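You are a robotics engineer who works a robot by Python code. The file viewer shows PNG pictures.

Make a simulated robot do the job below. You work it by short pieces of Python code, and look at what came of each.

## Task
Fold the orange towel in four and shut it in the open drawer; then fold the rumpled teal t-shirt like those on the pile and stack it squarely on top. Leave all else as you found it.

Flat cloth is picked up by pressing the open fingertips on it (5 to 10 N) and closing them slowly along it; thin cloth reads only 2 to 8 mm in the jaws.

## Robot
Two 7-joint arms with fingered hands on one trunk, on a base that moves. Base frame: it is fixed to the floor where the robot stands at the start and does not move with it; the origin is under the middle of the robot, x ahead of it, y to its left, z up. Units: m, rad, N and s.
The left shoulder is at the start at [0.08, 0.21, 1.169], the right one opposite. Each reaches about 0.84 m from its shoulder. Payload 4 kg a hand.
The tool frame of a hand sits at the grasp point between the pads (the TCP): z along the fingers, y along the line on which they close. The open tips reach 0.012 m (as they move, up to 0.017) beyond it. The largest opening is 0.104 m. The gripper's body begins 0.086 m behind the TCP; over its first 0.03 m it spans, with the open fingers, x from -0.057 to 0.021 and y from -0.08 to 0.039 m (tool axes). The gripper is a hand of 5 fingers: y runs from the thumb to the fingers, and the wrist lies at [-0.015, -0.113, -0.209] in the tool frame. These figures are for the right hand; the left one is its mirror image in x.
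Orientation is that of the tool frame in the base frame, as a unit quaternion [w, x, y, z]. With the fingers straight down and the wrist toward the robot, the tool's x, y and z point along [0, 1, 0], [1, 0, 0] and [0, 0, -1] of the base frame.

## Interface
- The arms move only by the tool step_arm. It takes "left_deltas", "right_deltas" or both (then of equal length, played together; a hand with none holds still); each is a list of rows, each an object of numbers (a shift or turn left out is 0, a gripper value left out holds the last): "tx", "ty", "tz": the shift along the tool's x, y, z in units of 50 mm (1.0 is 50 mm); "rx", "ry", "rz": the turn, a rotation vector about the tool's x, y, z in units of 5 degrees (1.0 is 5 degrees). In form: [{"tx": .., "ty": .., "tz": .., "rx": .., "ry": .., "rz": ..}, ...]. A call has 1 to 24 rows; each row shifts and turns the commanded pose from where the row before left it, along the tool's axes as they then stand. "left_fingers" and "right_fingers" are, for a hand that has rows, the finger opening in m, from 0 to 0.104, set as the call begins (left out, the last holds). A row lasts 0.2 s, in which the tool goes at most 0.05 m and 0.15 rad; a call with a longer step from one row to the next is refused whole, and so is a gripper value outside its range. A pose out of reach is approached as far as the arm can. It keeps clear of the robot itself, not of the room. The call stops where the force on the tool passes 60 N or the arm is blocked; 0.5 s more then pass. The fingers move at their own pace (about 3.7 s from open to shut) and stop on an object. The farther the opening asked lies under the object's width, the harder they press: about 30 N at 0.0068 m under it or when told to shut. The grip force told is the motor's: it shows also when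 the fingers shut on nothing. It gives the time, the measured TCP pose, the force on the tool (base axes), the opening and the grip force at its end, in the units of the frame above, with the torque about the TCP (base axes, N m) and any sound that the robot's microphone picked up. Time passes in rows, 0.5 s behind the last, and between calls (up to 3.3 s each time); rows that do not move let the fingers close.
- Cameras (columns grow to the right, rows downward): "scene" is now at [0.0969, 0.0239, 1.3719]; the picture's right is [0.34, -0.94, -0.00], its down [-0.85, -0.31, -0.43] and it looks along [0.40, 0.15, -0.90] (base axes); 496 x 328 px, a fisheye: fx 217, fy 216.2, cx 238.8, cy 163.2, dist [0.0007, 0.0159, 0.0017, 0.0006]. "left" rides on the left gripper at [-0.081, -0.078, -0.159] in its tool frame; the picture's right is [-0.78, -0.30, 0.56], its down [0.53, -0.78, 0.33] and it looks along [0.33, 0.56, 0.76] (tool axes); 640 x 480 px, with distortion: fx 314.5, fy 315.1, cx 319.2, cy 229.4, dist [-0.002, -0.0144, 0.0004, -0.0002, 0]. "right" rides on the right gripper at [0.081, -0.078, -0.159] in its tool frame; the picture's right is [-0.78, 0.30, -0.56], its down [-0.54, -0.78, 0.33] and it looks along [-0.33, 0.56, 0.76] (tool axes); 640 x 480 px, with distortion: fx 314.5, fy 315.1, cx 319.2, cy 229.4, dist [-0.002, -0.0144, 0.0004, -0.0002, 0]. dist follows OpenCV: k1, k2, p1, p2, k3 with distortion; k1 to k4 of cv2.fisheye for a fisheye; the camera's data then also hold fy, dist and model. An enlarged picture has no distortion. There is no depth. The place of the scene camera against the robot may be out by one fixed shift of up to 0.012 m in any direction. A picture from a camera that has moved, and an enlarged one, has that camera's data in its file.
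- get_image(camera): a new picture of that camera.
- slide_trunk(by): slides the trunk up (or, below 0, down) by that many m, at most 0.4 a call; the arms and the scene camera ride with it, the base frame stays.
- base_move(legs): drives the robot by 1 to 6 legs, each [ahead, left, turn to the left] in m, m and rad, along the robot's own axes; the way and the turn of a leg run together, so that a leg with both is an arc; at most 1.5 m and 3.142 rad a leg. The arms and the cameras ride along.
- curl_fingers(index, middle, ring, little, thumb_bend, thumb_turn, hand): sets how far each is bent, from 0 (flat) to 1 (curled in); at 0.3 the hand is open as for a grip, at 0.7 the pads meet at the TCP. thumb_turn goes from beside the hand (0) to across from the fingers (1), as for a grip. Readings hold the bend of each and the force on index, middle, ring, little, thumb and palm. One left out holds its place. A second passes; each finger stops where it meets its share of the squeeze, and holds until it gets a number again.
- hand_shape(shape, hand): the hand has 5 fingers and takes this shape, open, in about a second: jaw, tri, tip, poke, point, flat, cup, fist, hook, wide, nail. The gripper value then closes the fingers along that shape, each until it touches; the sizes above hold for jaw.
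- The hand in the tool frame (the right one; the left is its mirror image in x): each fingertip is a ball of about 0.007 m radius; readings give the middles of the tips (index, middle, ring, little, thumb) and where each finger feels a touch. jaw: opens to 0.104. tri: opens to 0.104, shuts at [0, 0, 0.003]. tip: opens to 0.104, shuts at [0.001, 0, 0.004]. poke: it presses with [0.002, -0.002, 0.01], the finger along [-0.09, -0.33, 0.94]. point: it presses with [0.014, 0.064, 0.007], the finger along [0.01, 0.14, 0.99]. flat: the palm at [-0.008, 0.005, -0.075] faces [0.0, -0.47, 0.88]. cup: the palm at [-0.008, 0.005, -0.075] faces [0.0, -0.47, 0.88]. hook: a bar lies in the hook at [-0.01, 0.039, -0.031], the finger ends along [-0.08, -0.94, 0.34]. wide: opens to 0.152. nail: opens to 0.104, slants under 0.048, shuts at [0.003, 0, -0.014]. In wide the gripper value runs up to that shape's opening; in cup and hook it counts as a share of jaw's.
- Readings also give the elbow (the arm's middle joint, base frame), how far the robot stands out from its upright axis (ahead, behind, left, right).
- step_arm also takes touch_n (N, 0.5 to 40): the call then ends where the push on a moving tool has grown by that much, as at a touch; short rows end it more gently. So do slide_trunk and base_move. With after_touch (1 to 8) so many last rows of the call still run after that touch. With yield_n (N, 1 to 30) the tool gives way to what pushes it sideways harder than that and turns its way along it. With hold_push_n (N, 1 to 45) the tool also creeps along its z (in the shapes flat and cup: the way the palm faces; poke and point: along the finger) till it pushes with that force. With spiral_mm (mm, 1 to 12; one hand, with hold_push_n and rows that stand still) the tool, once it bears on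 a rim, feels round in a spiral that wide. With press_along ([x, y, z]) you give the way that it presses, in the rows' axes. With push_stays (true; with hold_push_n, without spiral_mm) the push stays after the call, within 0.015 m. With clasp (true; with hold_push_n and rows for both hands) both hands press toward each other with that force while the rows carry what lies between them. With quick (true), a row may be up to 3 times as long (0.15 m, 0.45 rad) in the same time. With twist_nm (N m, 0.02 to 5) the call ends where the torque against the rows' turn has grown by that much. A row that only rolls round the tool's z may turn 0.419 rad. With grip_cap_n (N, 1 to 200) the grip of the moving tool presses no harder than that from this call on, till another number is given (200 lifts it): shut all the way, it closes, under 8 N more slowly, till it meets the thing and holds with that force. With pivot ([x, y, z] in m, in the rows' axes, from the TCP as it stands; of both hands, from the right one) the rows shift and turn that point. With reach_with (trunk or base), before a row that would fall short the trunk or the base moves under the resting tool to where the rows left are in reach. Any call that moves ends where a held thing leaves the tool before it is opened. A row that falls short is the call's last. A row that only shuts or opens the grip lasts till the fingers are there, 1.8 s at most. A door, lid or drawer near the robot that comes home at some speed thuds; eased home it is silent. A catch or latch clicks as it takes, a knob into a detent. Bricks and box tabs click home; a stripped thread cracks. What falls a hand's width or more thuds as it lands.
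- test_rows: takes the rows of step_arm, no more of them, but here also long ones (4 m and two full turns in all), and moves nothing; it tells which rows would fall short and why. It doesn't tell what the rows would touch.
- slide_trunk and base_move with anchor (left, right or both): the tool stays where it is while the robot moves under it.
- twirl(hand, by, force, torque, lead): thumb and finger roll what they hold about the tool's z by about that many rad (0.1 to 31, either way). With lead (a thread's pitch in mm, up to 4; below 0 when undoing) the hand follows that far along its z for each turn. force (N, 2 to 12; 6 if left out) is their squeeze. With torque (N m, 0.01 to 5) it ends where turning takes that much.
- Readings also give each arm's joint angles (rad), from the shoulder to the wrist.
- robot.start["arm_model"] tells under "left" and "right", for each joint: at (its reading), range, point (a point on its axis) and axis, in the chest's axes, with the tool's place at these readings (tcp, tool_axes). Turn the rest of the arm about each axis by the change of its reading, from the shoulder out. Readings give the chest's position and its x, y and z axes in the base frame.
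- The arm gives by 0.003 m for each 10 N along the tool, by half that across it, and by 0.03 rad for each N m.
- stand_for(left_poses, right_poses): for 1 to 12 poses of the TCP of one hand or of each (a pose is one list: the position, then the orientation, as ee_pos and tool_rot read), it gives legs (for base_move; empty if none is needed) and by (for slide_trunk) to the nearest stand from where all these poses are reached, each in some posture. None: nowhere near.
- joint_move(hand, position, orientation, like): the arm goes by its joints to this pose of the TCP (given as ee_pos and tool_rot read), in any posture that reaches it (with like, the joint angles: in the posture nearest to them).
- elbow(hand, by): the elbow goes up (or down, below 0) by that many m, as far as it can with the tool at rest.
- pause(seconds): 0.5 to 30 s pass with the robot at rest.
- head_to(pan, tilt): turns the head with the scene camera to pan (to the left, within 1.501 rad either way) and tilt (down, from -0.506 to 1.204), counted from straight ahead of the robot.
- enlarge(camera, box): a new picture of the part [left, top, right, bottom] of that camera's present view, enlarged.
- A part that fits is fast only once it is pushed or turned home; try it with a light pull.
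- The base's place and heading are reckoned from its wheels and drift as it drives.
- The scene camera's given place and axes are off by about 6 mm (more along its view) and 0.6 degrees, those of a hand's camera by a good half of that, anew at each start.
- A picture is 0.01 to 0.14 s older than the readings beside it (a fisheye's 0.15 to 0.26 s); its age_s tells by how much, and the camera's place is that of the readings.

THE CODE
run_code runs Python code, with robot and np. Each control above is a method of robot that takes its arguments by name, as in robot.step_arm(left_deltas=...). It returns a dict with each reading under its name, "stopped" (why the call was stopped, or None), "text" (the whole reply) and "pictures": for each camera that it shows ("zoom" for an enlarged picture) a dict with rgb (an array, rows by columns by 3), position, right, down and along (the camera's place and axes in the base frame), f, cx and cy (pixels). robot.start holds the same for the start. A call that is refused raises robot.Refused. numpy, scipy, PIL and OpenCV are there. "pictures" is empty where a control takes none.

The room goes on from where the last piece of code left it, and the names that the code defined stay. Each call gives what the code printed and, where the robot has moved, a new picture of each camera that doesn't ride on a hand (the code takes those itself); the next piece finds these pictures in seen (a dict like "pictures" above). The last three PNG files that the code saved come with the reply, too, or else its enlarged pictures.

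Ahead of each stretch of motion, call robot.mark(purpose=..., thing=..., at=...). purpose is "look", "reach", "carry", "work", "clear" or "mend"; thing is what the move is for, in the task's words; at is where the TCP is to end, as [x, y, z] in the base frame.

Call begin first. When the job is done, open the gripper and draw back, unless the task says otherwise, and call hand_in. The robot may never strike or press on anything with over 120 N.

Request:
begin()

```text
The code runs in /workdir/runs/start0.
t: 0.0
left_ee_pos: [0.43, 0.2181, 0.8479]
left_tool_rot: [-0.001, 0.707, 0.707, -0.001]
left_ft_force: [0.0, 0.0, 0.0]
left_wrist_torque: [0.0, 0.0, 0.0]
left_opening: 0.1037
left_finger_force: 0.0
left_shape: jaw
left_bend: [0.3, 0.3, 0.3, 0.3, 0.3, 0.97]
left_finger forces: [0.0, 0.0, 0.0, 0.1, 0.0, 0.0]
left_fingertips: [[-0.0062, 0.0587, 0.0028], [0.011, 0.0594, 0.0046], [0.0281, 0.0601, -0.0002], [0.0435, 0.0566, -0.0181], [-0.0005, -0.0593, 0.0019]]
left_joint angles: [-0.002, 0.077, 0.103, 2.11, 0.054, -1.545, -0.087]
left_elbow: [0.083, 0.208, 0.868]
right_ee_pos: [0.4297, -0.1683, 0.8624]
right_tool_rot: [0.0, 0.708, 0.706, 0.0]
right_ft_force: [0.0, 0.0, 0.0]
right_wrist_torque: [0.0, 0.0, 0.0]
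right_opening: 0.1037
right_finger_force: 0.0
right_shape: jaw
right_bend: [0.3, 0.3, 0.3, 0.3, 0.3, 0.97]
right_finger forces: [0.0, 0.0, 0.0, 0.1, 0.0, 0.1]
right_fingertips: [[0.0072, 0.0581, 0.0032], [-0.0105, 0.0591, 0.0039], [-0.0284, 0.0592, -0.0003], [-0.0435, 0.057, -0.0188], [0.0, -0.0593, 0.0014]]
right_joint angles: [0.024, 0.117, -0.147, 2.133, -0.059, -1.606, 0.105]
right_elbow: [0.095, -0.213, 0.8689]
trunk travel left (down, up): [-0.544, 0.296]
robot x, y, heading: [0.0019, 0.0026, -0.001]
stands out: [0.51, 0.27, 0.28, 0.28]
chest position: [0.0019, 0.0001, 1.1687]
chest axes: [[1.0, 0.0, -0.0017], [0.0, 1.0, -0.0001], [0.0017, 0.0001, 1.0]]
head pan, tilt: [0.353, 1.126]
at 0 s; pictures: scene
```

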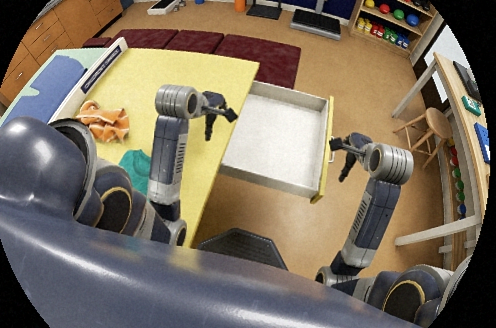

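```python
from PIL import Image
print(robot.start.keys())
for k,v in robot.start.items():
    if k not in('pictures','text'): print(k,v)
p=robot.start['pictures']['scene']
print({k:v for k,v in p.items() if k!='rgb'})
def save(p,name,s=1):
    im=Image.fromarray(np.asarray(p['rgb']).astype('uint8'))
    if s!=1: im=im.resize((int(im.width*s),int(im.height*s)),Image.LANCZOS)
    im.save(name)
r=robot.get_image(camera='scene'); save(r['pictures']['scene'],'scene.png',2.5)
r=robot.get_image(camera='left'); save(r['pictures']['left'],'left.png')
r=robot.get_image(camera='right'); save(r['pictures']['right'],'right.png')
```

```text
dict_keys(['stopped', 'text', 't', 'left_ee_pos', 'left_tool_rot', 'left_ft_force', 'left_wrist_torque', 'left_opening', 'left_finger_force', 'left_shape', 'left_bend', 'left_finger forces', 'left_fingertips', 'left_joint angles', 'left_elbow', 'right_ee_pos', 'right_tool_rot', 'right_ft_force', 'right_wrist_torque', 'right_opening', 'right_finger_force', 'right_shape', 'right_bend', 'right_finger forces', 'right_fingertips', 'right_joint angles', 'right_elbow', 'trunk travel left (down, up)', 'robot x, y, heading', 'stands out', 'chest position', 'chest axes', 'head pan, tilt', 'pictures', 'arm_model'])
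stopped None
t 0.0
left_ee_pos [0.43, 0.2181, 0.8479]
left_tool_rot [-0.001, 0.707, 0.707, -0.001]
left_ft_force [0.0, 0.0, 0.0]
left_wrist_torque [0.0, 0.0, 0.0]
left_opening 0.1037
left_finger_force 0.0
left_shape jaw
left_bend [0.3, 0.3, 0.3, 0.3, 0.3, 0.97]
left_finger forces [0.0, 0.0, 0.0, 0.1, 0.0, 0.0]
left_fingertips [[-0.0062, 0.0587, 0.0028], [0.011, 0.0594, 0.0046], [0.0281, 0.0601, -0.0002], [0.0435, 0.0566, -0.0181], [-0.0005, -0.0593, 0.0019]]
left_joint angles [-0.002, 0.077, 0.103, 2.11, 0.054, -1.545, -0.087]
left_elbow [0.083, 0.208, 0.868]
right_ee_pos [0.4297, -0.1683, 0.8624]
right_tool_rot [0.0, 0.708, 0.706, 0.0]
right_ft_force [0.0, 0.0, 0.0]
right_wrist_torque [0.0, 0.0, 0.0]
right_opening 0.1037
right_finger_force 0.0
right_shape jaw
right_bend [0.3, 0.3, 0.3, 0.3, 0.3, 0.97]
right_finger forces [0.0, 0.0, 0.0, 0.1, 0.0, 0.1]
right_fingertips [[0.0072, 0.0581, 0.0032], [-0.0105, 0.0591, 0.0039], [-0.0284, 0.0592, -0.0003], [-0.0435, 0.057, -0.0188], [0.0, -0.0593, 0.0014]]
right_joint angles [0.024, 0.117, -0.147, 2.133, -0.059, -1.606, 0.105]
right_elbow [0.095, -0.213, 0.8689]
trunk travel left (down, up) [-0.544, 0.296]
robot x, y, heading [0.0019, 0.0026, -0.001]
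stands out [0.51, 0.27, 0.28, 0.28]
chest position [0.0019, 0.0001, 1.1687]
chest axes [[1.0, 0.0, -0.0017], [0.0, 1.0, -0.0001], [0.0017, 0.0001, 1.0]]
head pan, tilt [0.353, 1.126]
arm_model {'left': {'at': [-0.00105, 0.07697, 0.10245, 2.11063, 0.05428, -1.54409, -0.08639], 'range': [[-1.8675, 1.8675], [-1.15192, 2.16421], [-2.56563, 2.56563], [0.03491, 2.56563], [-2.86234, 2.86234], [-2.00713, 2.00713], [-3.00197, 3.00197]], 'point': [[0.0779, 0.2099, 0.0702], [0.0781, 0.2099, 0.0002], [0.0851, 0.2099, -0.0895], [0.0818, 0.2079, -0.3004], [0.148, 0.2152, -0.2285], [0.3134, 0.2329, -0.1103], [0.3556, 0.2329, -0.1661]], 'axis': [[-0.0017, -0.0001, 1.0], [-0.0011, -1.0, -0.0001], [-0.0785, 0.0, 0.9969], [0.101, -0.9949, 0.0079], [-0.8104, -0.0869, -0.5794], [0.0695, -0.9962, 0.0522], [-0.6032, -0.0003, 0.7976]], 'slides': [False, False, False, False, False, False, False], 'tcp': [0.4272, 0.2179, -0.3193], 'tool_axes': [[-0.0006, 1.0, -0.0001], [1.0, 0.0006, 0.0017], [0.0017, -0.0001, -1.0]]}, 'right': {'at': [0.02461, 0.11764, -0.14608, 2.13244, -0.05952, -1.60623, 0.10524], 'range': [[-1.8675, 1.8675], [-1.15192, 2.16421], [-2.56563, 2.56563], [0.03491, 2.56563], [-2.86234, 2.86234], [-2.00713, 2.00713], [-3.00197, 3.00197]], 'point': [[0.0779, -0.2101, 0.0702], [0.0781, -0.2101, 0.0002], [0.0888, -0.2104, -0.0892], [0.094, -0.2134, -0.3], [0.1555, -0.2046, -0.2241], [0.3128, -0.1834, -0.0959], [0.355, -0.1834, -0.1517]], 'axis': [[0.0017, 0.0001, -1.0], [-0.0246, -0.9997, -0.0001], [0.119, -0.0028, -0.9929], [0.1201, -0.9926, 0.0172], [0.7708, 0.1042, 0.6285], [0.0827, -0.9946, 0.0633], [0.604, -0.0005, -0.797]], 'slides': [False, False, False, False, False, False, False], 'tcp': [0.4268, -0.1685, -0.3048], 'tool_axes': [[0.001, 1.0, 0.0001], [1.0, -0.001, 0.0027], [0.0027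, 0.0001, -1.0]]}}
{'position': array([0.0969, 0.0239, 1.3719]), 'right': array([ 3.448e-01, -9.387e-01, -5.000e-04]), 'down': array([-0.8483, -0.3114, -0.4284]), 'along': array([ 0.4019,  0.1481, -0.9036]), 'f': 217.0, 'cx': 238.8, 'cy': 163.2, 'fy': 216.2, 'dist': array([0.0007, 0.0159, 0.0017, 0.0006]), 'model': 'fisheye', 'age_s': 0.179}
at 0 s; pictures: scene.png, left.png, right.png
```

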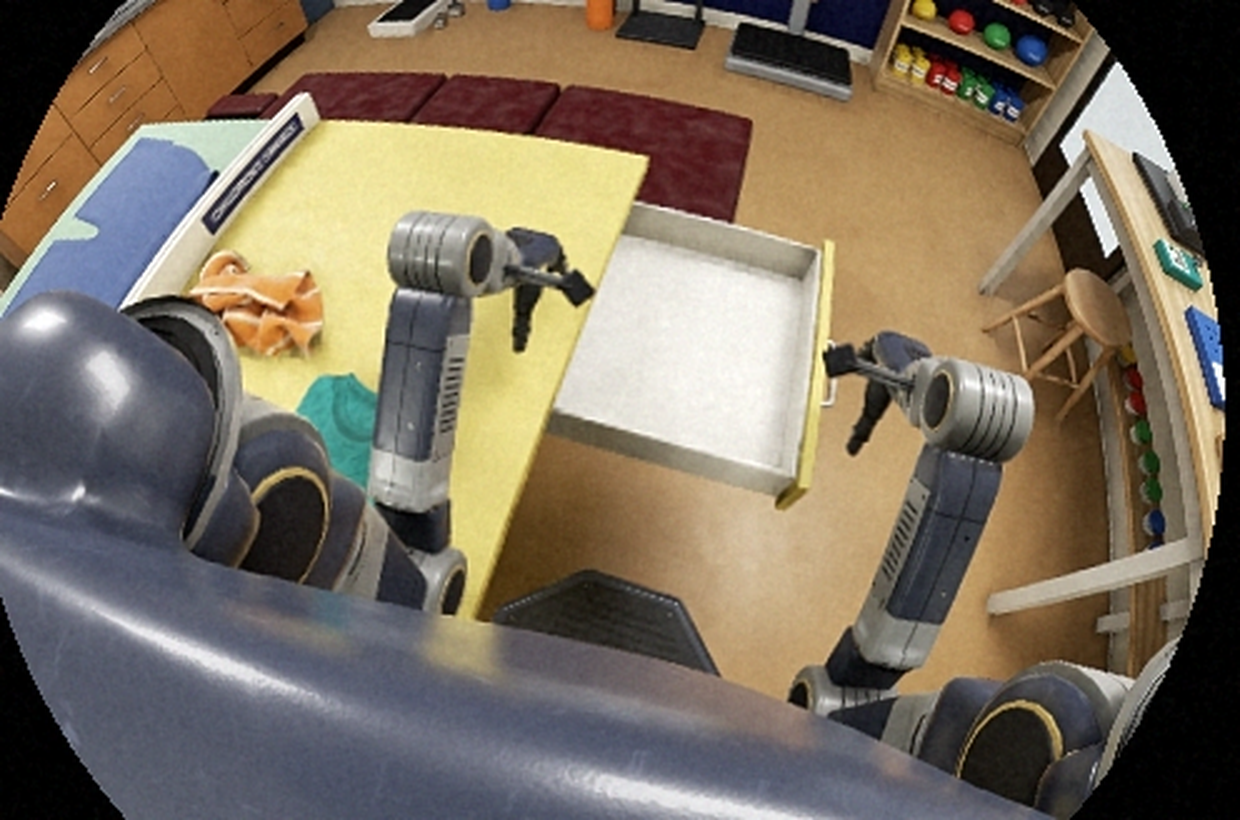

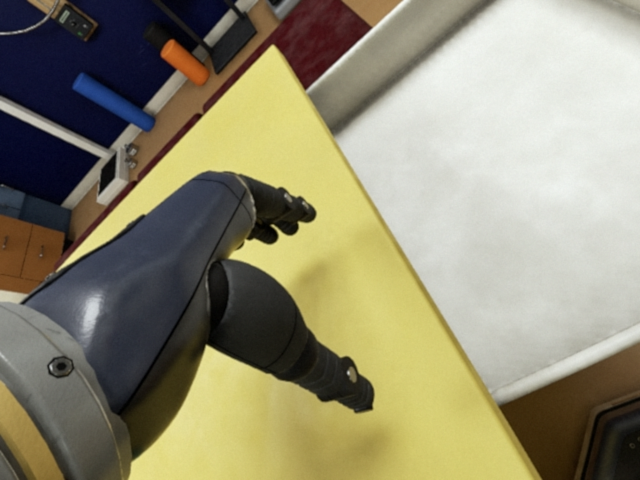

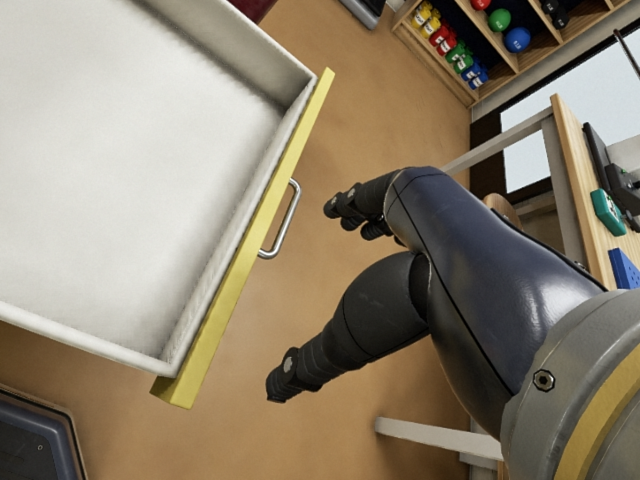

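```python
import cv2
from scipy.spatial.transform import Rotation as Rot
def ray(p,u,v):
    K=np.array([[p['f'],0,p['cx']],[0,p.get('fy',p['f']),p['cy']],[0,0,1.]])
    pts=np.array([[[u,v]]],float)
    if p.get('model')=='fisheye':
        xd=(u-p['cx'])/K[0,0]; yd=(v-p['cy'])/K[1,1]; td=np.hypot(xd,yd); k=p['dist']; t=td
        for i in range(20):
            t=td/(1+k[0]*t**2+k[1]*t**4+k[2]*t**6+k[3]*t**8)
        d=np.array([np.sin(t)*xd/max(td,1e-9),np.sin(t)*yd/max(td,1e-9),np.cos(t)])
    elif p.get('dist') is not None and np.any(p['dist']):
        q=cv2.undistortPoints(pts,K,np.array(p['dist'],float))[0,0]; d=np.array([q[0],q[1],1.])
    else: d=np.array([(u-p['cx'])/K[0,0],(v-p['cy'])/K[1,1],1.])
    w=d[0]*np.array(p['right'])+d[1]*np.array(p['down'])+d[2]*np.array(p['along'])
    return np.array(p['position'],float),w/np.linalg.norm(w)
def hit(p,u,v,z):
    o,d=ray(p,u,v); return o+d*(z-o[2])/d[2]
def proj(p,P):
    P=np.atleast_2d(np.array(P,float))-np.array(p['position'])
    x=P@np.array(p['right']);y=P@np.array(p['down']);z=P@np.array(p['along'])
    fy=p.get('fy',p['f'])
    if p.get('model')=='fisheye':
        r=np.hypot(x,y); t=np.arctan2(r,z); k=p['dist']; td=t*(1+k[0]*t**2+k[1]*t**4+k[2]*t**6+k[3]*t**8)
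        s=td/np.maximum(r,1e-9); return np.stack([p['cx']+p['f']*x*s,p['cy']+fy*y*s],1)
    zz=np.where(z>1e-3,z,np.nan); a=x/zz;b=y/zz
    if p.get('dist') is not None and np.any(p['dist']):
        k1,k2,p1,p2,k3=p['dist']; r2=a*a+b*b; f=1+k1*r2+k2*r2**2+k3*r2**3
        bad=r2>3
        a,b=a*f+2*p1*a*b+p2*(r2+2*a*a),b*f+p1*(r2+2*b*b)+2*p2*a*b
        a=np.where(bad,np.nan,a)
    return np.stack([p['cx']+p['f']*a,p['cy']+fy*b],1)
def tri(obs):
    A=np.zeros((3,3));b=np.zeros(3);rs=[]
    for p,u,v in obs:
        o,d=ray(p,u,v); M=np.eye(3)-np.outer(d,d);A+=M;b+=M@o;rs.append((o,M))
    X=np.linalg.solve(A,b); return X,[round(float(np.linalg.norm(M@(X-o))),4) for o,M in rs]
S0=robot.get_image(camera='scene')['pictures']['scene']
L0=robot.get_image(camera='left')['pictures']['left']
R0=robot.get_image(camera='right')['pictures']['right']
print('table corner',tri([(S0,649/2.5,156/2.5),(L0,274,44)]))
print('drawer front far',tri([(S0,834/2.5,242/2.5),(R0,335,73)]))
print('drawer front near',tri([(S0,806/2.5,491/2.5),(R0,191,409)]))
robot.mark(purpose='look',thing='towel, t-shirt and pile')
r=robot.head_to(pan=1.4,tilt=0.85); print(r['text'])
S1=robot.get_image(camera='scene')['pictures']['scene']; save(S1,'scene.png',2.5)
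```

```text
table corner (array([0.83229643, 0.19842973, 0.78690034]), [0.0022, 0.0022])
drawer front far (array([ 0.78435608, -0.13620435,  0.76304996]), [0.0, 0.0])
drawer front near (array([ 0.34877153, -0.15541244,  0.76602742]), [0.0011, 0.0011])
t: 1.7
left_ee_pos: [0.4299, 0.2184, 0.8477]
left_tool_rot: [-0.001, 0.707, 0.707, -0.001]
left_ft_force: [0.1, 0.5, -0.1]
left_wrist_torque: [0.04, 0.02, -0.09]
left_opening: 0.1037
left_finger_force: 0.0
left_shape: jaw
left_bend: [0.3, 0.3, 0.3, 0.3, 0.3, 0.97]
left_finger forces: [0.0, 0.1, 0.1, 0.0, 0.0, 0.0]
left_fingertips: [[-0.0062, 0.0587, 0.0028], [0.011, 0.0594, 0.0046], [0.0281, 0.0601, -0.0002], [0.0435, 0.0566, -0.0181], [-0.0005, -0.0593, 0.0019]]
left_joint angles: [0.0, 0.077, 0.103, 2.11, 0.054, -1.545, -0.087]
left_elbow: [0.083, 0.208, 0.868]
right_ee_pos: [0.4296, -0.168, 0.8624]
right_tool_rot: [-0.001, 0.707, 0.707, -0.001]
right_ft_force: [-0.3, -0.4, -0.1]
right_wrist_torque: [0.03, -0.06, 0.0]
right_opening: 0.1037
right_finger_force: 0.1
right_shape: jaw
right_bend: [0.3, 0.3, 0.3, 0.3, 0.3, 0.97]
right_finger forces: [0.0, 0.1, 0.0, 0.0, 0.0, 0.0]
right_fingertips: [[0.0072, 0.0581, 0.0032], [-0.0105, 0.0591, 0.0039], [-0.0284, 0.0592, -0.0003], [-0.0435, 0.057, -0.0188], [0.0, -0.0593, 0.0014]]
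right_joint angles: [0.024, 0.119, -0.147, 2.131, -0.059, -1.607, 0.106]
right_elbow: [0.096, -0.213, 0.869]
trunk travel left (down, up): [-0.544, 0.296]
robot x, y, heading: [0.0019, 0.0026, -0.001]
stands out: [0.51, 0.27, 0.28, 0.28]
chest position: [0.0019, 0.0001, 1.1687]
chest axes: [[1.0, 0.0, -0.0016], [0.0, 1.0, -0.0001], [0.0016, 0.0001, 1.0]]
head pan, tilt: [1.398, 0.85]
at 2 s; pictures: scene, scene.png
```

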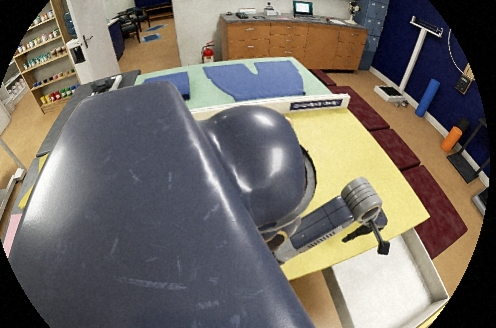

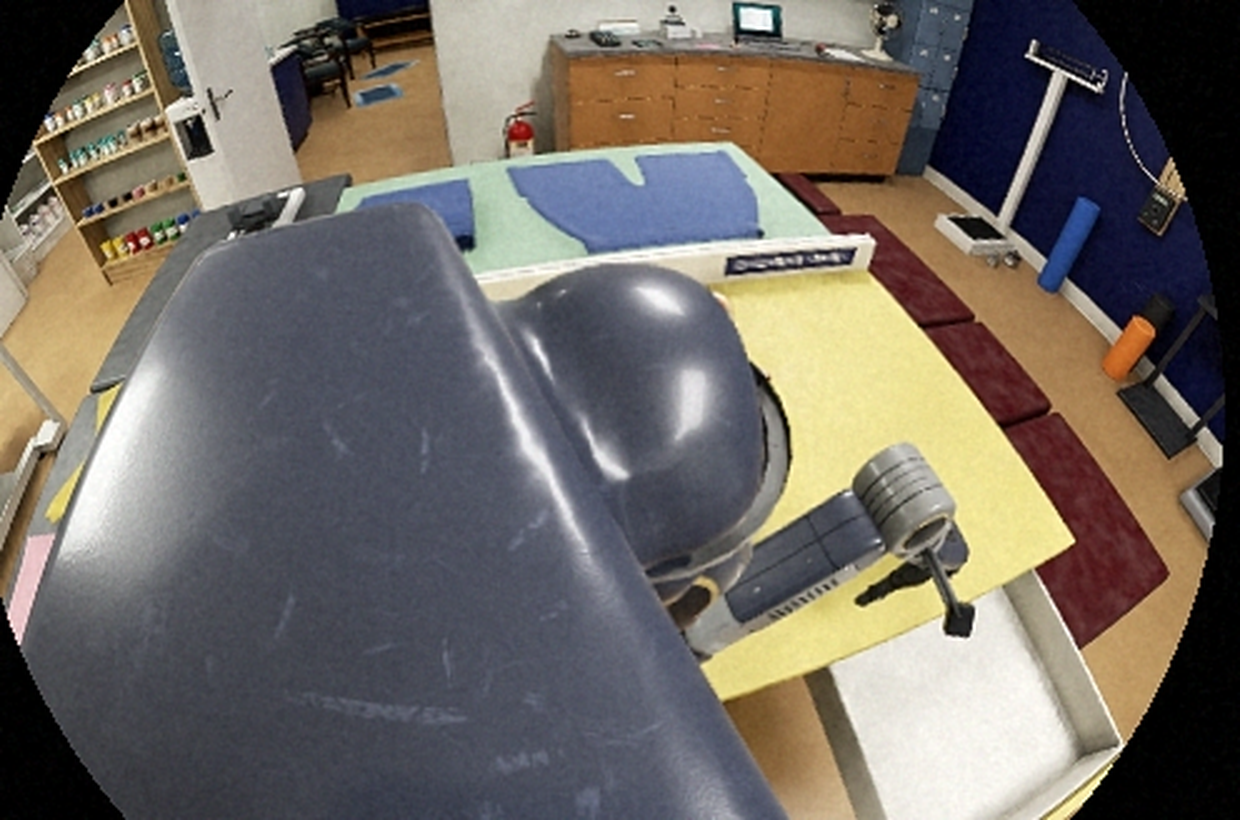

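```python
zt=0.787
for n,(u,v) in dict(towel=(262,305),tw1=(192,292),tw2=(322,345),tw3=(312,270),tealneck=(335,378),teal2=(300,410),edge1=(480,612),edge2=(600,290),corner=(649,156),wallbase=(320,122),wallbase2=(190,288)).items():
    print(n,hit(S0,u/2.5,v/2.5,zt).round(3))
for n,(u,v) in dict(corner=(1073,541),edge=(722,700),wall=(868,273),wall2=(490,302),pink1=(40,537),pink2=(20,640),yel=(55,520),yel2=(105,392)).items():
    print(n,hit(S1,u/2.5,v/2.5,zt).round(3))
z=robot.enlarge(camera='scene',box=[0,130,70,280]); save(z['pictures']['zoom'],'z.png')
print(z['pictures']['zoom']['rgb'].shape)
```

```text
towel [0.345 0.668 0.787]
tw1 [0.325 0.848 0.787]
tw2 [0.316 0.514 0.787]
tw3 [0.428 0.62  0.787]
tealneck [0.278 0.463 0.787]
teal2 [0.219 0.488 0.787]
edge1 [0.086 0.154 0.787]
edge2 [0.525 0.177 0.787]
corner [0.833 0.201 0.787]
wallbase [0.783 0.896 0.787]
wallbase2 [0.331 0.86  0.787]
corner [0.832 0.206 0.787]
edge [0.2   0.169 0.787]
wall [0.792 0.9   0.787]
wall2 [-0.012  0.906  0.787]
pink1 [-0.889  0.483  0.787]
pink2 [-0.847  0.288  0.787]
yel [-0.862  0.518  0.787]
yel2 [-0.888  0.84   0.787]
(496, 496, 3)
at 2 s; pictures: z.png
```

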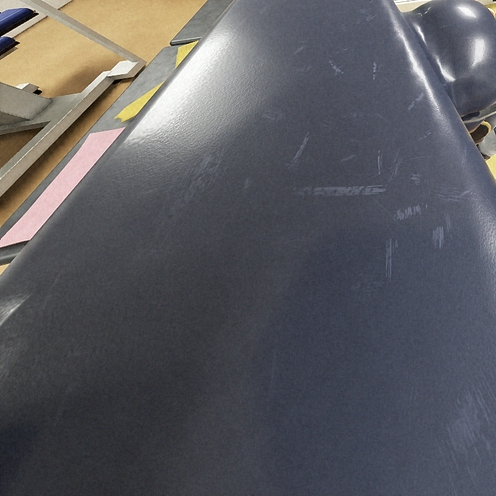

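```python
def brief(r):
    ks=['t','stopped','left_ee_pos','left_ft_force','left_opening','right_ee_pos','right_ft_force','right_opening','robot x, y, heading']
    print({k:r.get(k) for k in ks})
    for l in r['text'].split('\n'):
        if not any(l.startswith(s) for s in ('left_','right_','t:','trunk travel','robot x','stands out','chest ','head pan')): print('  >',l)
def leg_to(r,x,y,h):
    x0,y0,h0=r['robot x, y, heading']; th=h-h0
    d=np.array([[np.cos(h0),np.sin(h0)],[-np.sin(h0),np.cos(h0)]])@np.array([x-x0,y-y0])
    if abs(th)<1e-4: return [float(d[0]),float(d[1]),0.]
    V=np.array([[np.sin(th),-(1-np.cos(th))],[1-np.cos(th),np.sin(th)]])/th
    a=np.linalg.solve(V,d); return [float(a[0]),float(a[1]),float(th)]
robot.mark(purpose='reach',thing='orange towel')
r=robot.slide_trunk(by=0.18); brief(r)
lg=leg_to(r,0.05,-0.12,1.63); print(lg)
r=robot.base_move(legs=[lg]); brief(r)
r=robot.head_to(pan=0,tilt=0.9); brief(r); print(r['text'])
S2=robot.get_image(camera='scene')['pictures']['scene']; save(S2,'scene.png',2.5)
```

```text
{'t': 4.5, 'stopped': None, 'left_ee_pos': [0.4302, 0.2184, 1.0267], 'left_ft_force': [-1.1, 0.7, -0.9], 'left_opening': 0.1037, 'right_ee_pos': [0.4301, -0.1686, 1.0416], 'right_ft_force': [-2.8, 1.5, -0.7], 'right_opening': 0.1037, 'robot x, y, heading': [0.0019, 0.0026, -0.001]}
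[-0.06291454341617855, -0.13342382968651176, 1.6309999999999998]
{'t': 8.9, 'stopped': None, 'left_ee_pos': [-0.1989, 0.2926, 1.0276], 'left_ft_force': [-1.6, 1.0, -0.3], 'left_opening': 0.1037, 'right_ee_pos': [0.1868, 0.3178, 1.0422], 'right_ft_force': [1.1, 0.3, 0.8], 'right_opening': 0.1037, 'robot x, y, heading': [0.047, -0.1271, 1.637]}
{'t': 10.8, 'stopped': None, 'left_ee_pos': [-0.1987, 0.2924, 1.0277], 'left_ft_force': [-1.5, 1.0, -0.4], 'left_opening': 0.1037, 'right_ee_pos': [0.1869, 0.3174, 1.0422], 'right_ft_force': [1.2, 0.3, 0.6], 'right_opening': 0.1037, 'robot x, y, heading': [0.0471, -0.1272, 1.635]}
t: 10.8
left_ee_pos: [-0.1987, 0.2924, 1.0277]
left_tool_rot: [0.0, -0.033, 0.999, -0.002]
left_ft_force: [-1.5, 1.0, -0.4]
left_wrist_torque: [-0.09, -0.22, -0.32]
left_opening: 0.1037
left_finger_force: 0.0
left_shape: jaw
left_bend: [0.3, 0.3, 0.3, 0.3, 0.3, 0.97]
left_finger forces: [0.0, 0.0, 0.0, 0.0, 0.0, 0.0]
left_fingertips: [[-0.0062, 0.0587, 0.0028], [0.011, 0.0594, 0.0046], [0.0281, 0.0601, -0.0002], [0.0435, 0.0566, -0.0181], [-0.0005, -0.0593, 0.0019]]
left_joint angles: [-0.003, 0.079, 0.105, 2.112, 0.054, -1.546, -0.086]
left_elbow: [-0.166, -0.053, 1.048]
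right_ee_pos: [0.1869, 0.3174, 1.0422]
right_tool_rot: [0.0, -0.032, 0.999, -0.001]
right_ft_force: [1.2, 0.3, 0.6]
right_wrist_torque: [-0.03, 0.19, 0.21]
right_opening: 0.1037
right_finger_force: 0.0
right_shape: jaw
right_bend: [0.3, 0.3, 0.3, 0.3, 0.3, 0.97]
right_finger forces: [0.0, 0.0, 0.1, 0.0, 0.0, 0.0]
right_fingertips: [[0.0072, 0.0581, 0.0032], [-0.0105, 0.0591, 0.0039], [-0.0284, 0.0592, -0.0003], [-0.0435, 0.057, -0.0188], [0.0, -0.0593, 0.0014]]
right_joint angles: [0.03, 0.119, -0.152, 2.133, -0.058, -1.607, 0.105]
right_elbow: [0.254, -0.013, 1.048]
trunk travel left (down, up): [-0.724, 0.116]
robot x, y, heading: [0.0471, -0.1272, 1.635]
stands out: [0.51, 0.27, 0.28, 0.28]
chest position: [0.0466, -0.1204, 1.3484]
chest axes: [[-0.0654, 0.9979, -0.0017], [-0.9979, -0.0654, -0.0001], [-0.0002, 0.0017, 1.0]]
head pan, tilt: [0.002, 0.902]
at 11 s; pictures: scene, scene.png
```

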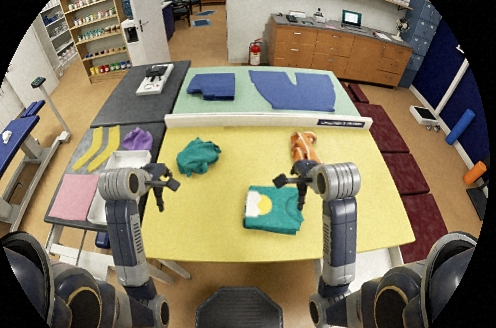

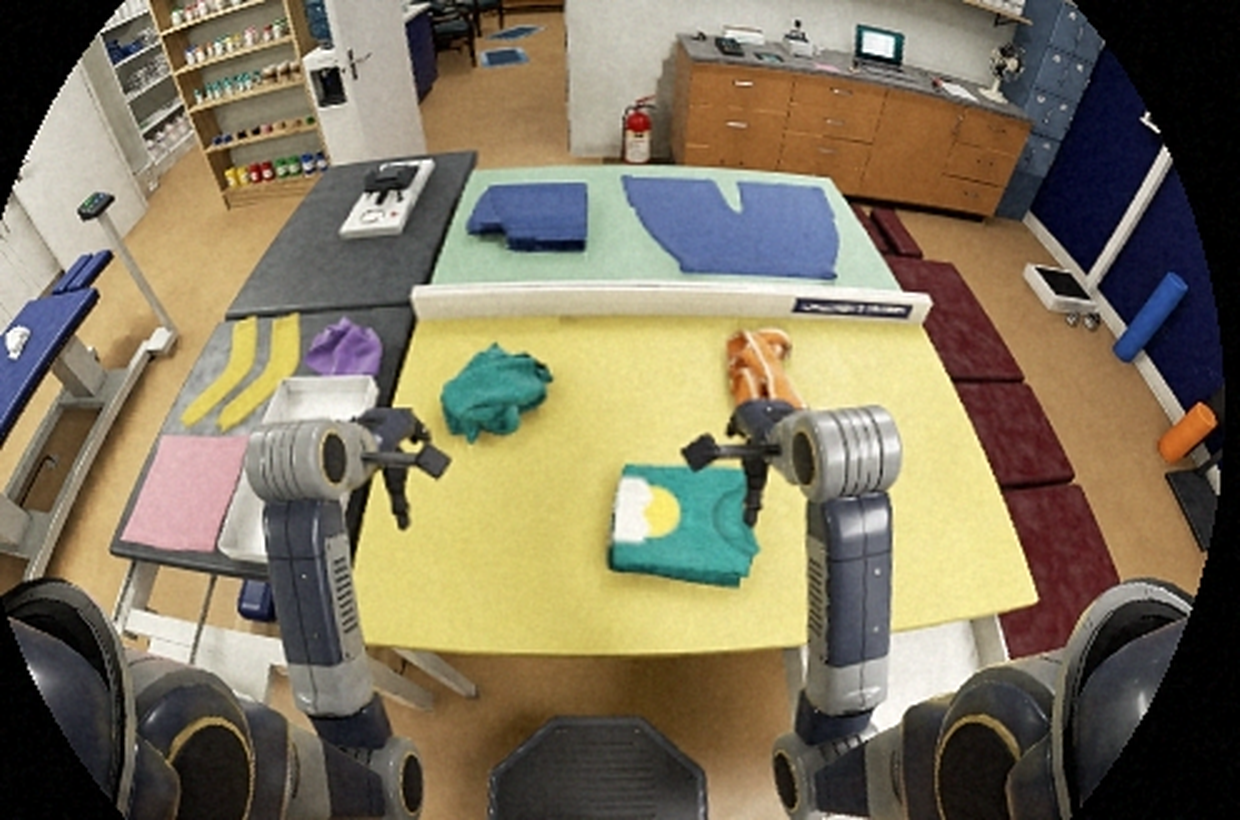

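```python
def zoom(box,name,cam='scene',s=2):
    z=robot.enlarge(camera=cam,box=[int(b) for b in box])['pictures']['zoom']; save(z,name,s); return z
Zp=zoom([230,165,320,255],'z1.png')
Zs=zoom([160,120,240,200],'z2.png')
Zt=zoom([270,115,340,185],'z3.png')
print({k:v for k,v in Zp.items() if k!='rgb'})
```

```text
{'position': array([ 0.0387, -0.0038,  1.5691]), 'right': array([9.977e-01, 6.720e-02, 1.000e-04]), 'down': array([ 0.0528, -0.7838, -0.6188]), 'along': array([-0.0415,  0.6174, -0.7855]), 'f': 1061.3, 'cx': 48.4, 'cy': -8.8, 'age_s': 0.205}
at 11 s; pictures: z1.png, z2.png, z3.png
```

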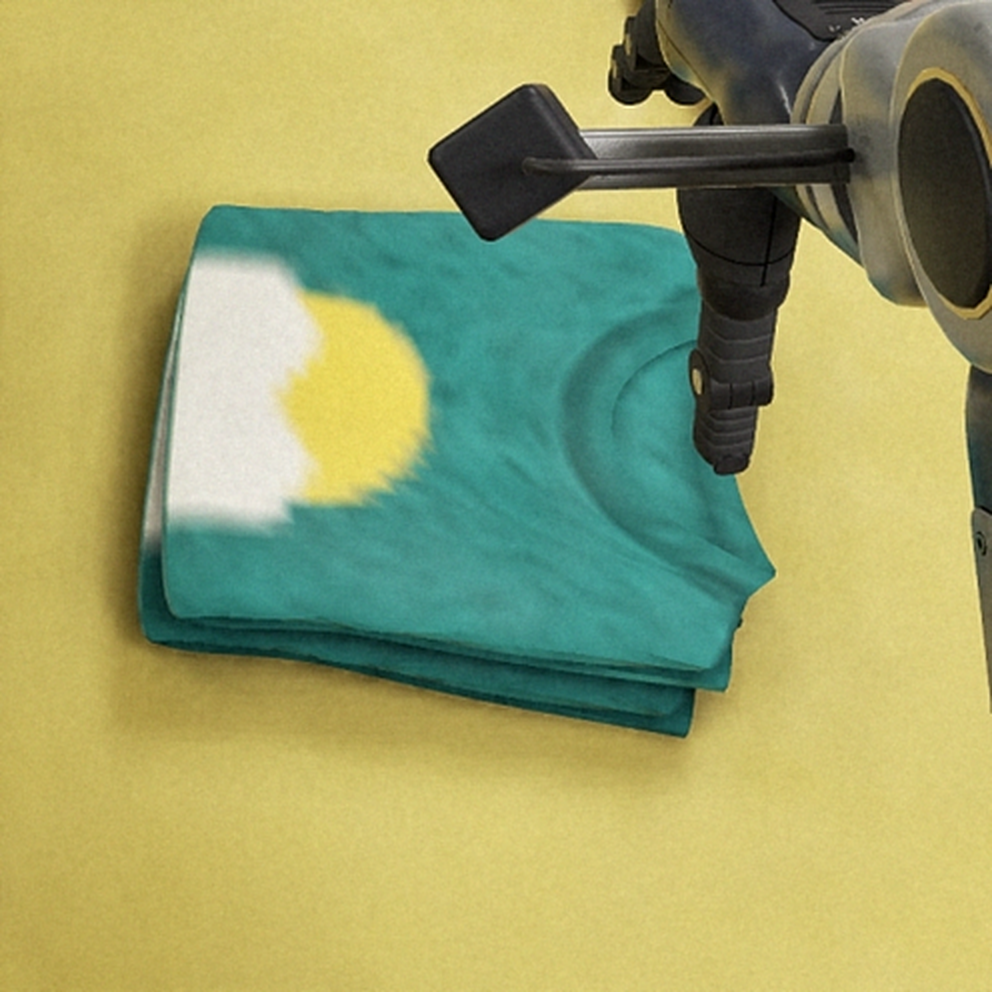

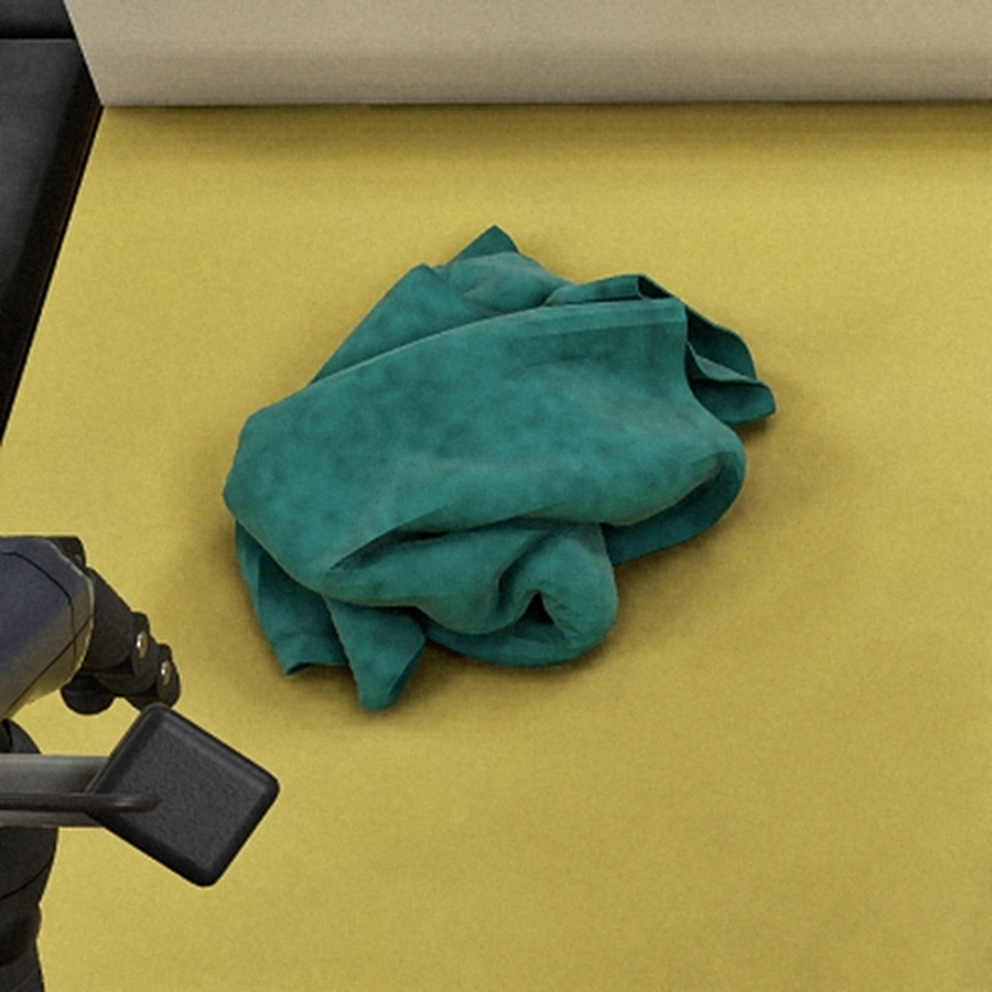

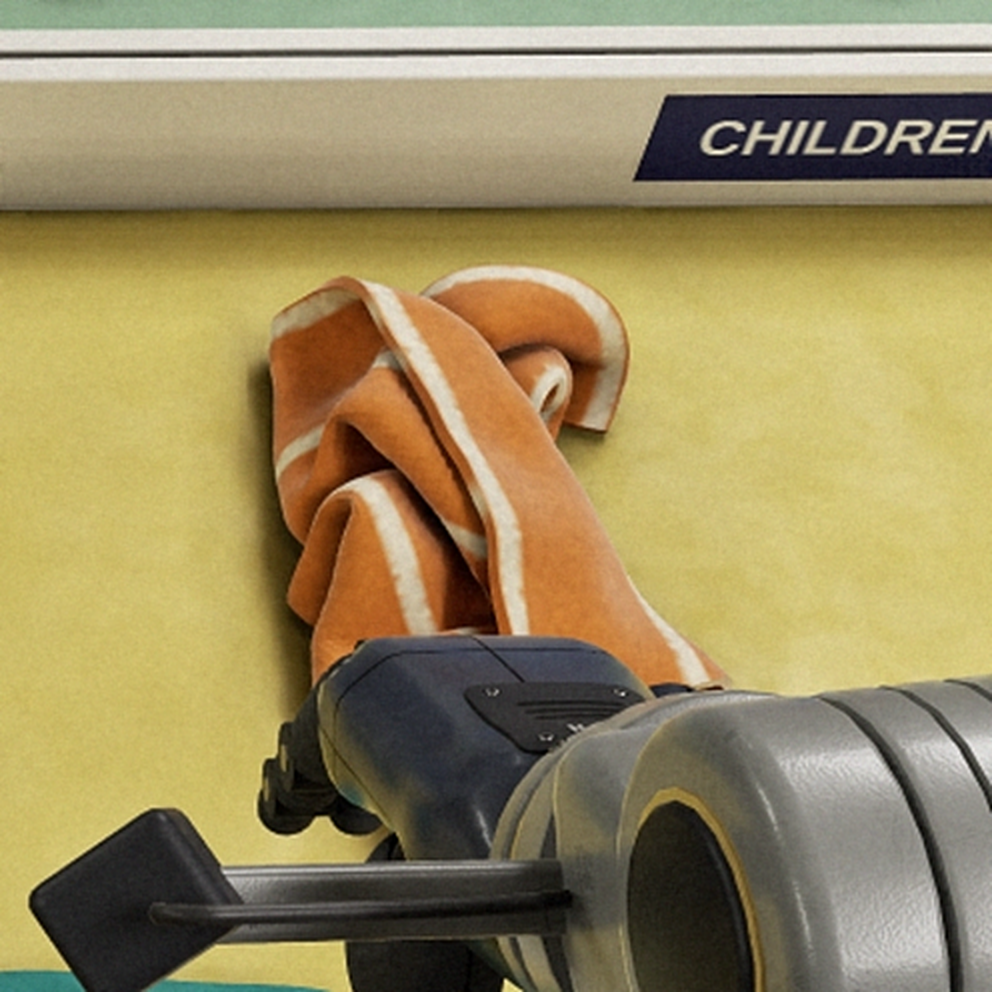

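```python
L2=robot.get_image(camera='left')['pictures']['left']; save(L2,'left.png',1.5)
R2=robot.get_image(camera='right')['pictures']['right']; save(R2,'right.png',1.5)
```

```text
at 11 s; pictures: left.png, right.png
```

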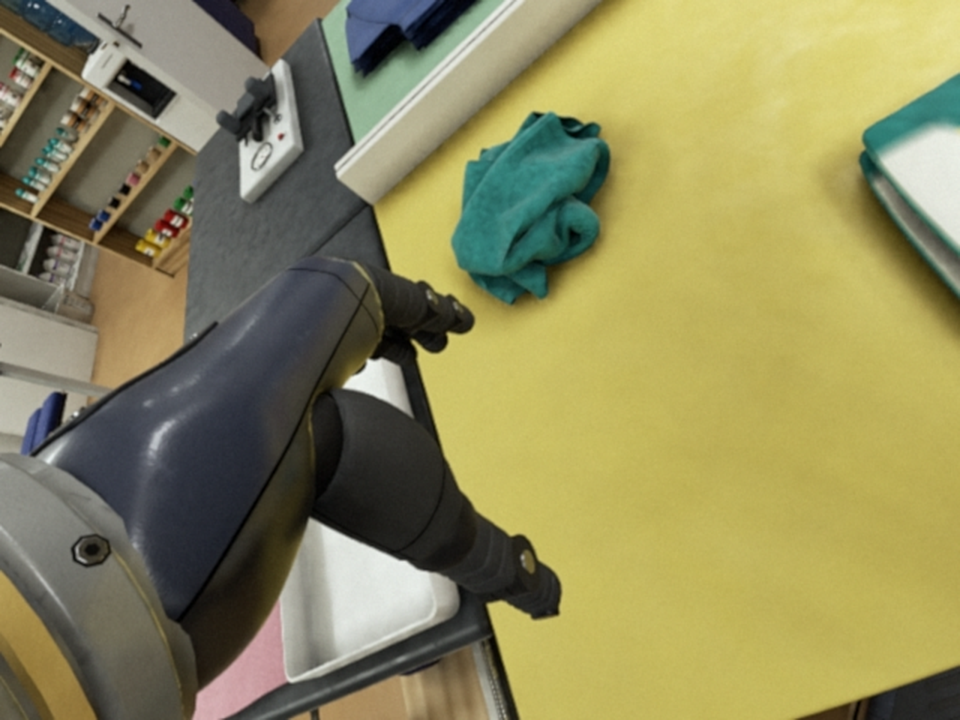

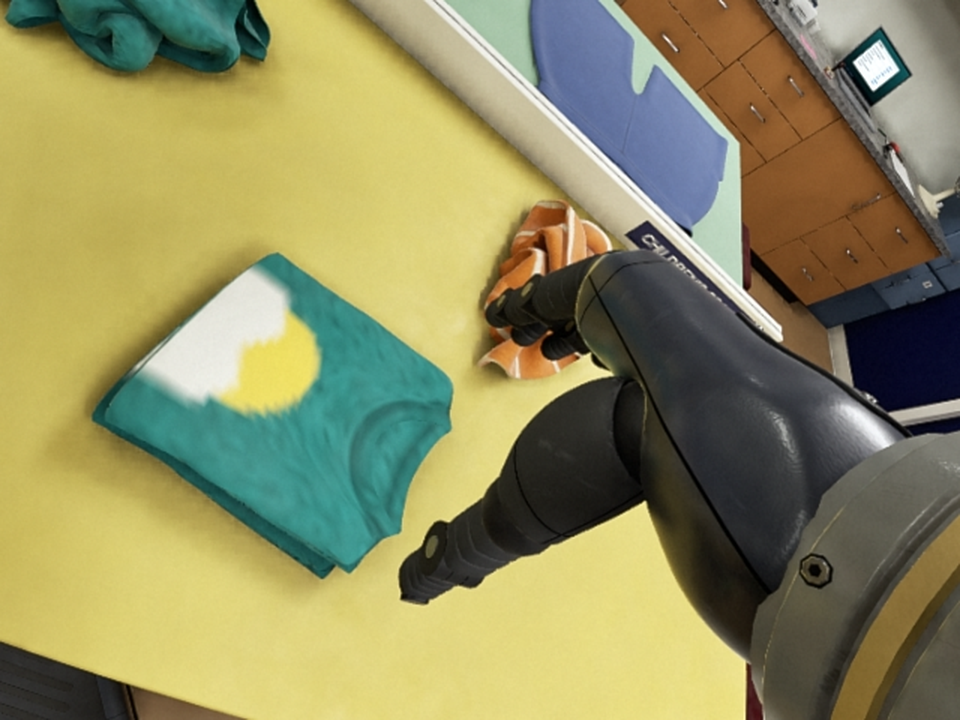

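```python
from PIL import ImageDraw
for n,(u,v) in dict(fl=(345,643),fm=(620,653),fr=(1037,602),bl=(418,321),br=(924,324)).items():
    print(n,hit(S2,u/2.5,v/2.5,zt).round(3))
print('tbl back-left',tri([(Zs,103/2,105/2),(L2,373/1.5,205/1.5)]))
print('pile far-left',tri([(Zp,213/2,206/2),(R2,278/1.5,253/1.5),(L2,866/1.5,131/1.5)]))
print('pile near-right top',tri([(Zp,711/2,668/2),(R2,350/1.5,572/1.5)]))
print('pile near-right bottom',tri([(Zp,688/2,737/2),(R2,322/1.5,578/1.5)]))
print('collar tip',tri([(Zp,775/2,573/2),(R2,402/1.5,532/1.5)]))
print('pile near-left bottom',tri([(Zp,143/2,638/2),(R2,93/1.5,417/1.5)]))
print('shirt tip',tri([(Zs,775/2,410/2),(R2,264/1.5,61/1.5)]))
print('shirt tip2',tri([(Zs,288/2,674/2),(L2,510/1.5,305/1.5)]))
```

```text
fl [-0.354  0.13   0.787]
fm [0.06  0.168 0.787]
fr [0.817 0.219 0.787]
bl [-0.415  0.83   0.787]
br [0.78  0.928 0.787]
tbl back-left (array([-0.41773118,  0.84037619,  0.78053914]), [0.0012, 0.0012])
pile far-left (array([0.05634813, 0.45444224, 0.83674721]), [0.0048, 0.0017, 0.0059])
pile near-right top (array([0.22930231, 0.27301191, 0.8581389 ]), [0.0001, 0.0001])
pile near-right bottom (array([0.23074715, 0.26691065, 0.80656783]), [0.0014, 0.0014])
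collar tip (array([0.26055088, 0.31652651, 0.83899268]), [0.0008, 0.0008])
pile near-left bottom (array([0.03707124, 0.28866193, 0.80868481]), [0.0014, 0.0014])
shirt tip (array([-0.08802666,  0.66377535,  0.79457077]), [0.0006, 0.0006])
shirt tip2 (array([-0.27686056,  0.5648195 ,  0.7307263 ]), [0.0015, 0.0015])
at 11 s; pictures: none, as the robot has not moved
```

```python
robot.mark(purpose='reach',thing='orange towel')
lg=leg_to(r,0.16,-0.01,1.30); print(lg)
r=robot.base_move(legs=[lg]); brief(r)
S3=robot.get_image(camera='scene')['pictures']['scene']; save(S3,'scene.png',2.5)
c=proj(S3,[0.35,0.67,0.8])[0]; print(c)
Zt=zoom([c[0]-42,c[1]-42,c[0]+42,c[1]+42],'z1.png')
R3=robot.get_image(camera='right')['pictures']['right']; L3=robot.get_image(camera='left')['pictures']['left']
Image.fromarray(np.hstack([L3['rgb'],R3['rgb']])).save('lr.png')
```

```text
[0.12881822796483708, -0.10068353525736794, -0.33499999999999996]
{'t': 12.9, 'stopped': None, 'left_ee_pos': [0.0651, 0.469, 1.0278], 'left_ft_force': [-2.1, -0.9, 0.7], 'left_opening': 0.1037, 'right_ee_pos': [0.4373, 0.3651, 1.0421], 'right_ft_force': [1.2, -2.4, 1.0], 'right_opening': 0.1037, 'robot x, y, heading': [0.1572, -0.0051, 1.297]}
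[239.70389023 167.49895746]
at 13 s; pictures: scene, scene.png, z1.png, lr.png
```

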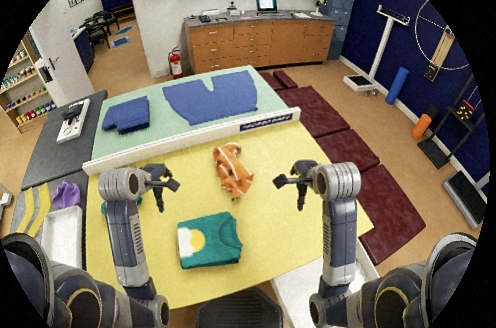

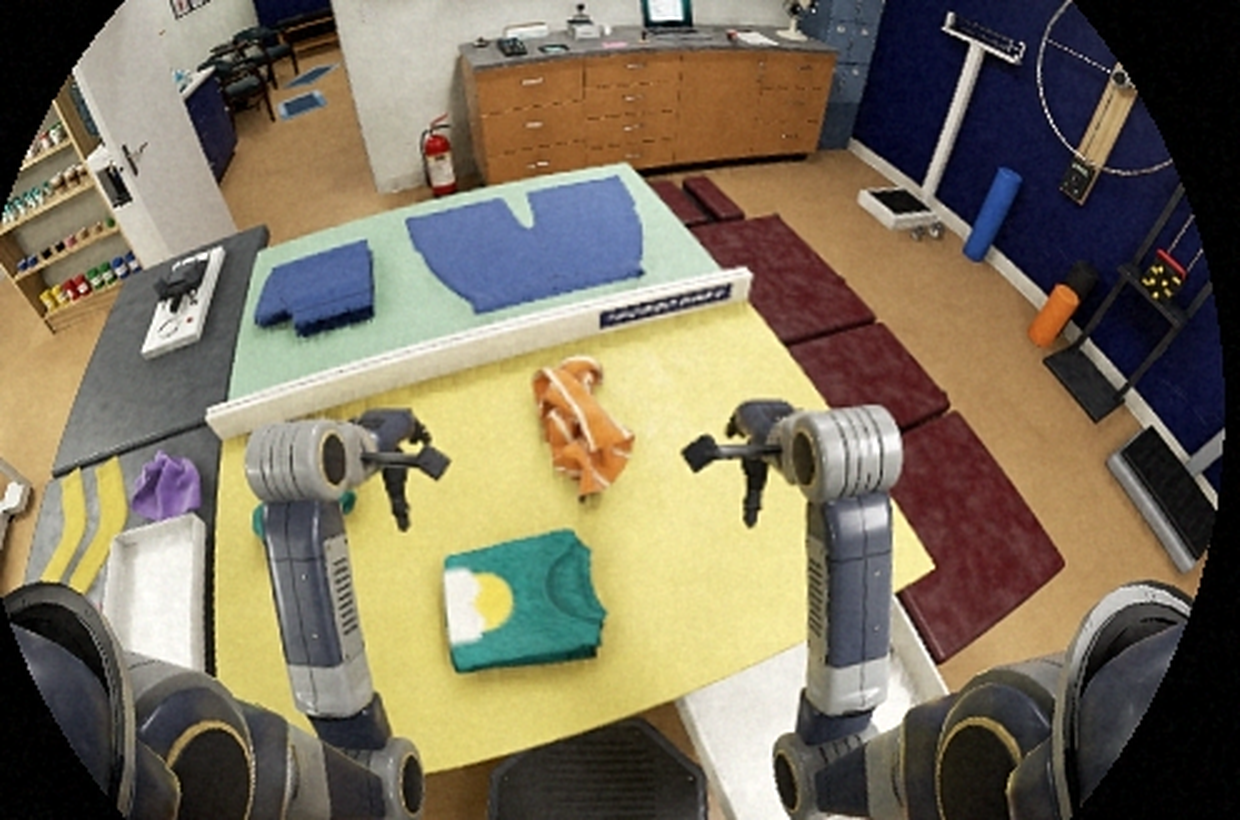

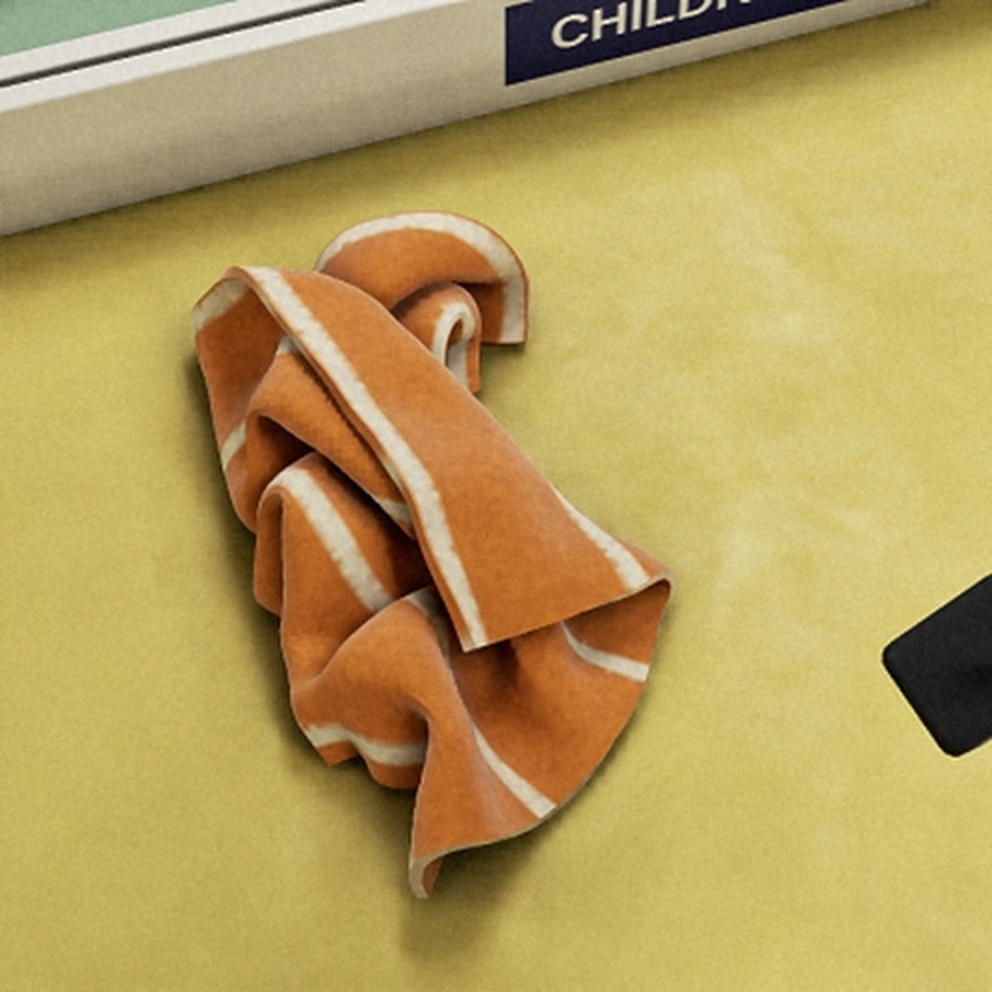

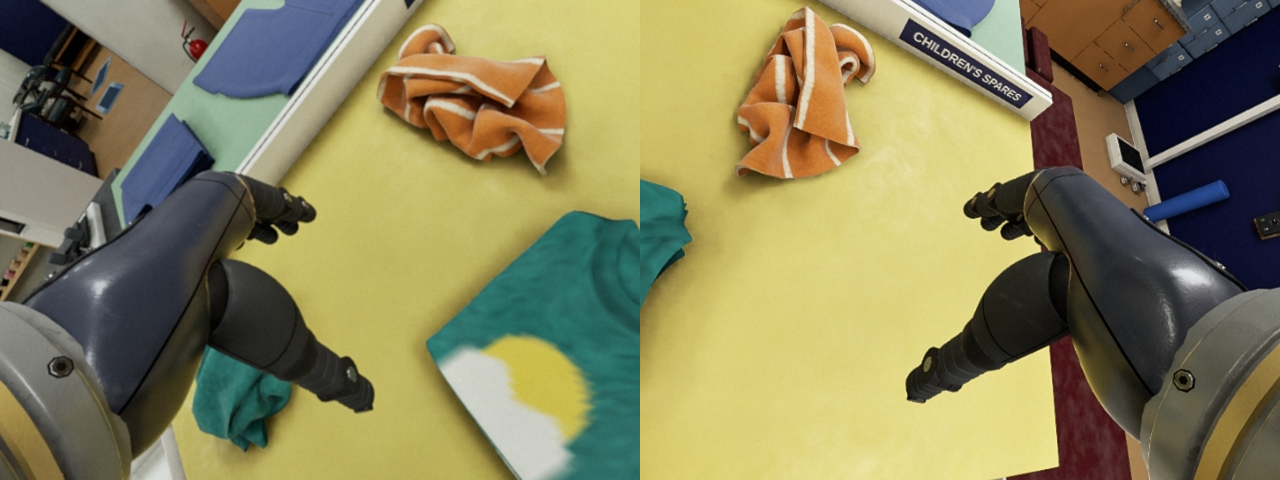

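```python
ZL=zoom([370,10,580,190],'z1.png','left',1.6)
ZR=zoom([70,0,270,200],'z2.png','right',1.6)
print(ZL['rgb'].shape,ZR['rgb'].shape)
```

```text
(480, 640, 3) (480, 640, 3)
at 13 s; pictures: z1.png, z2.png
```

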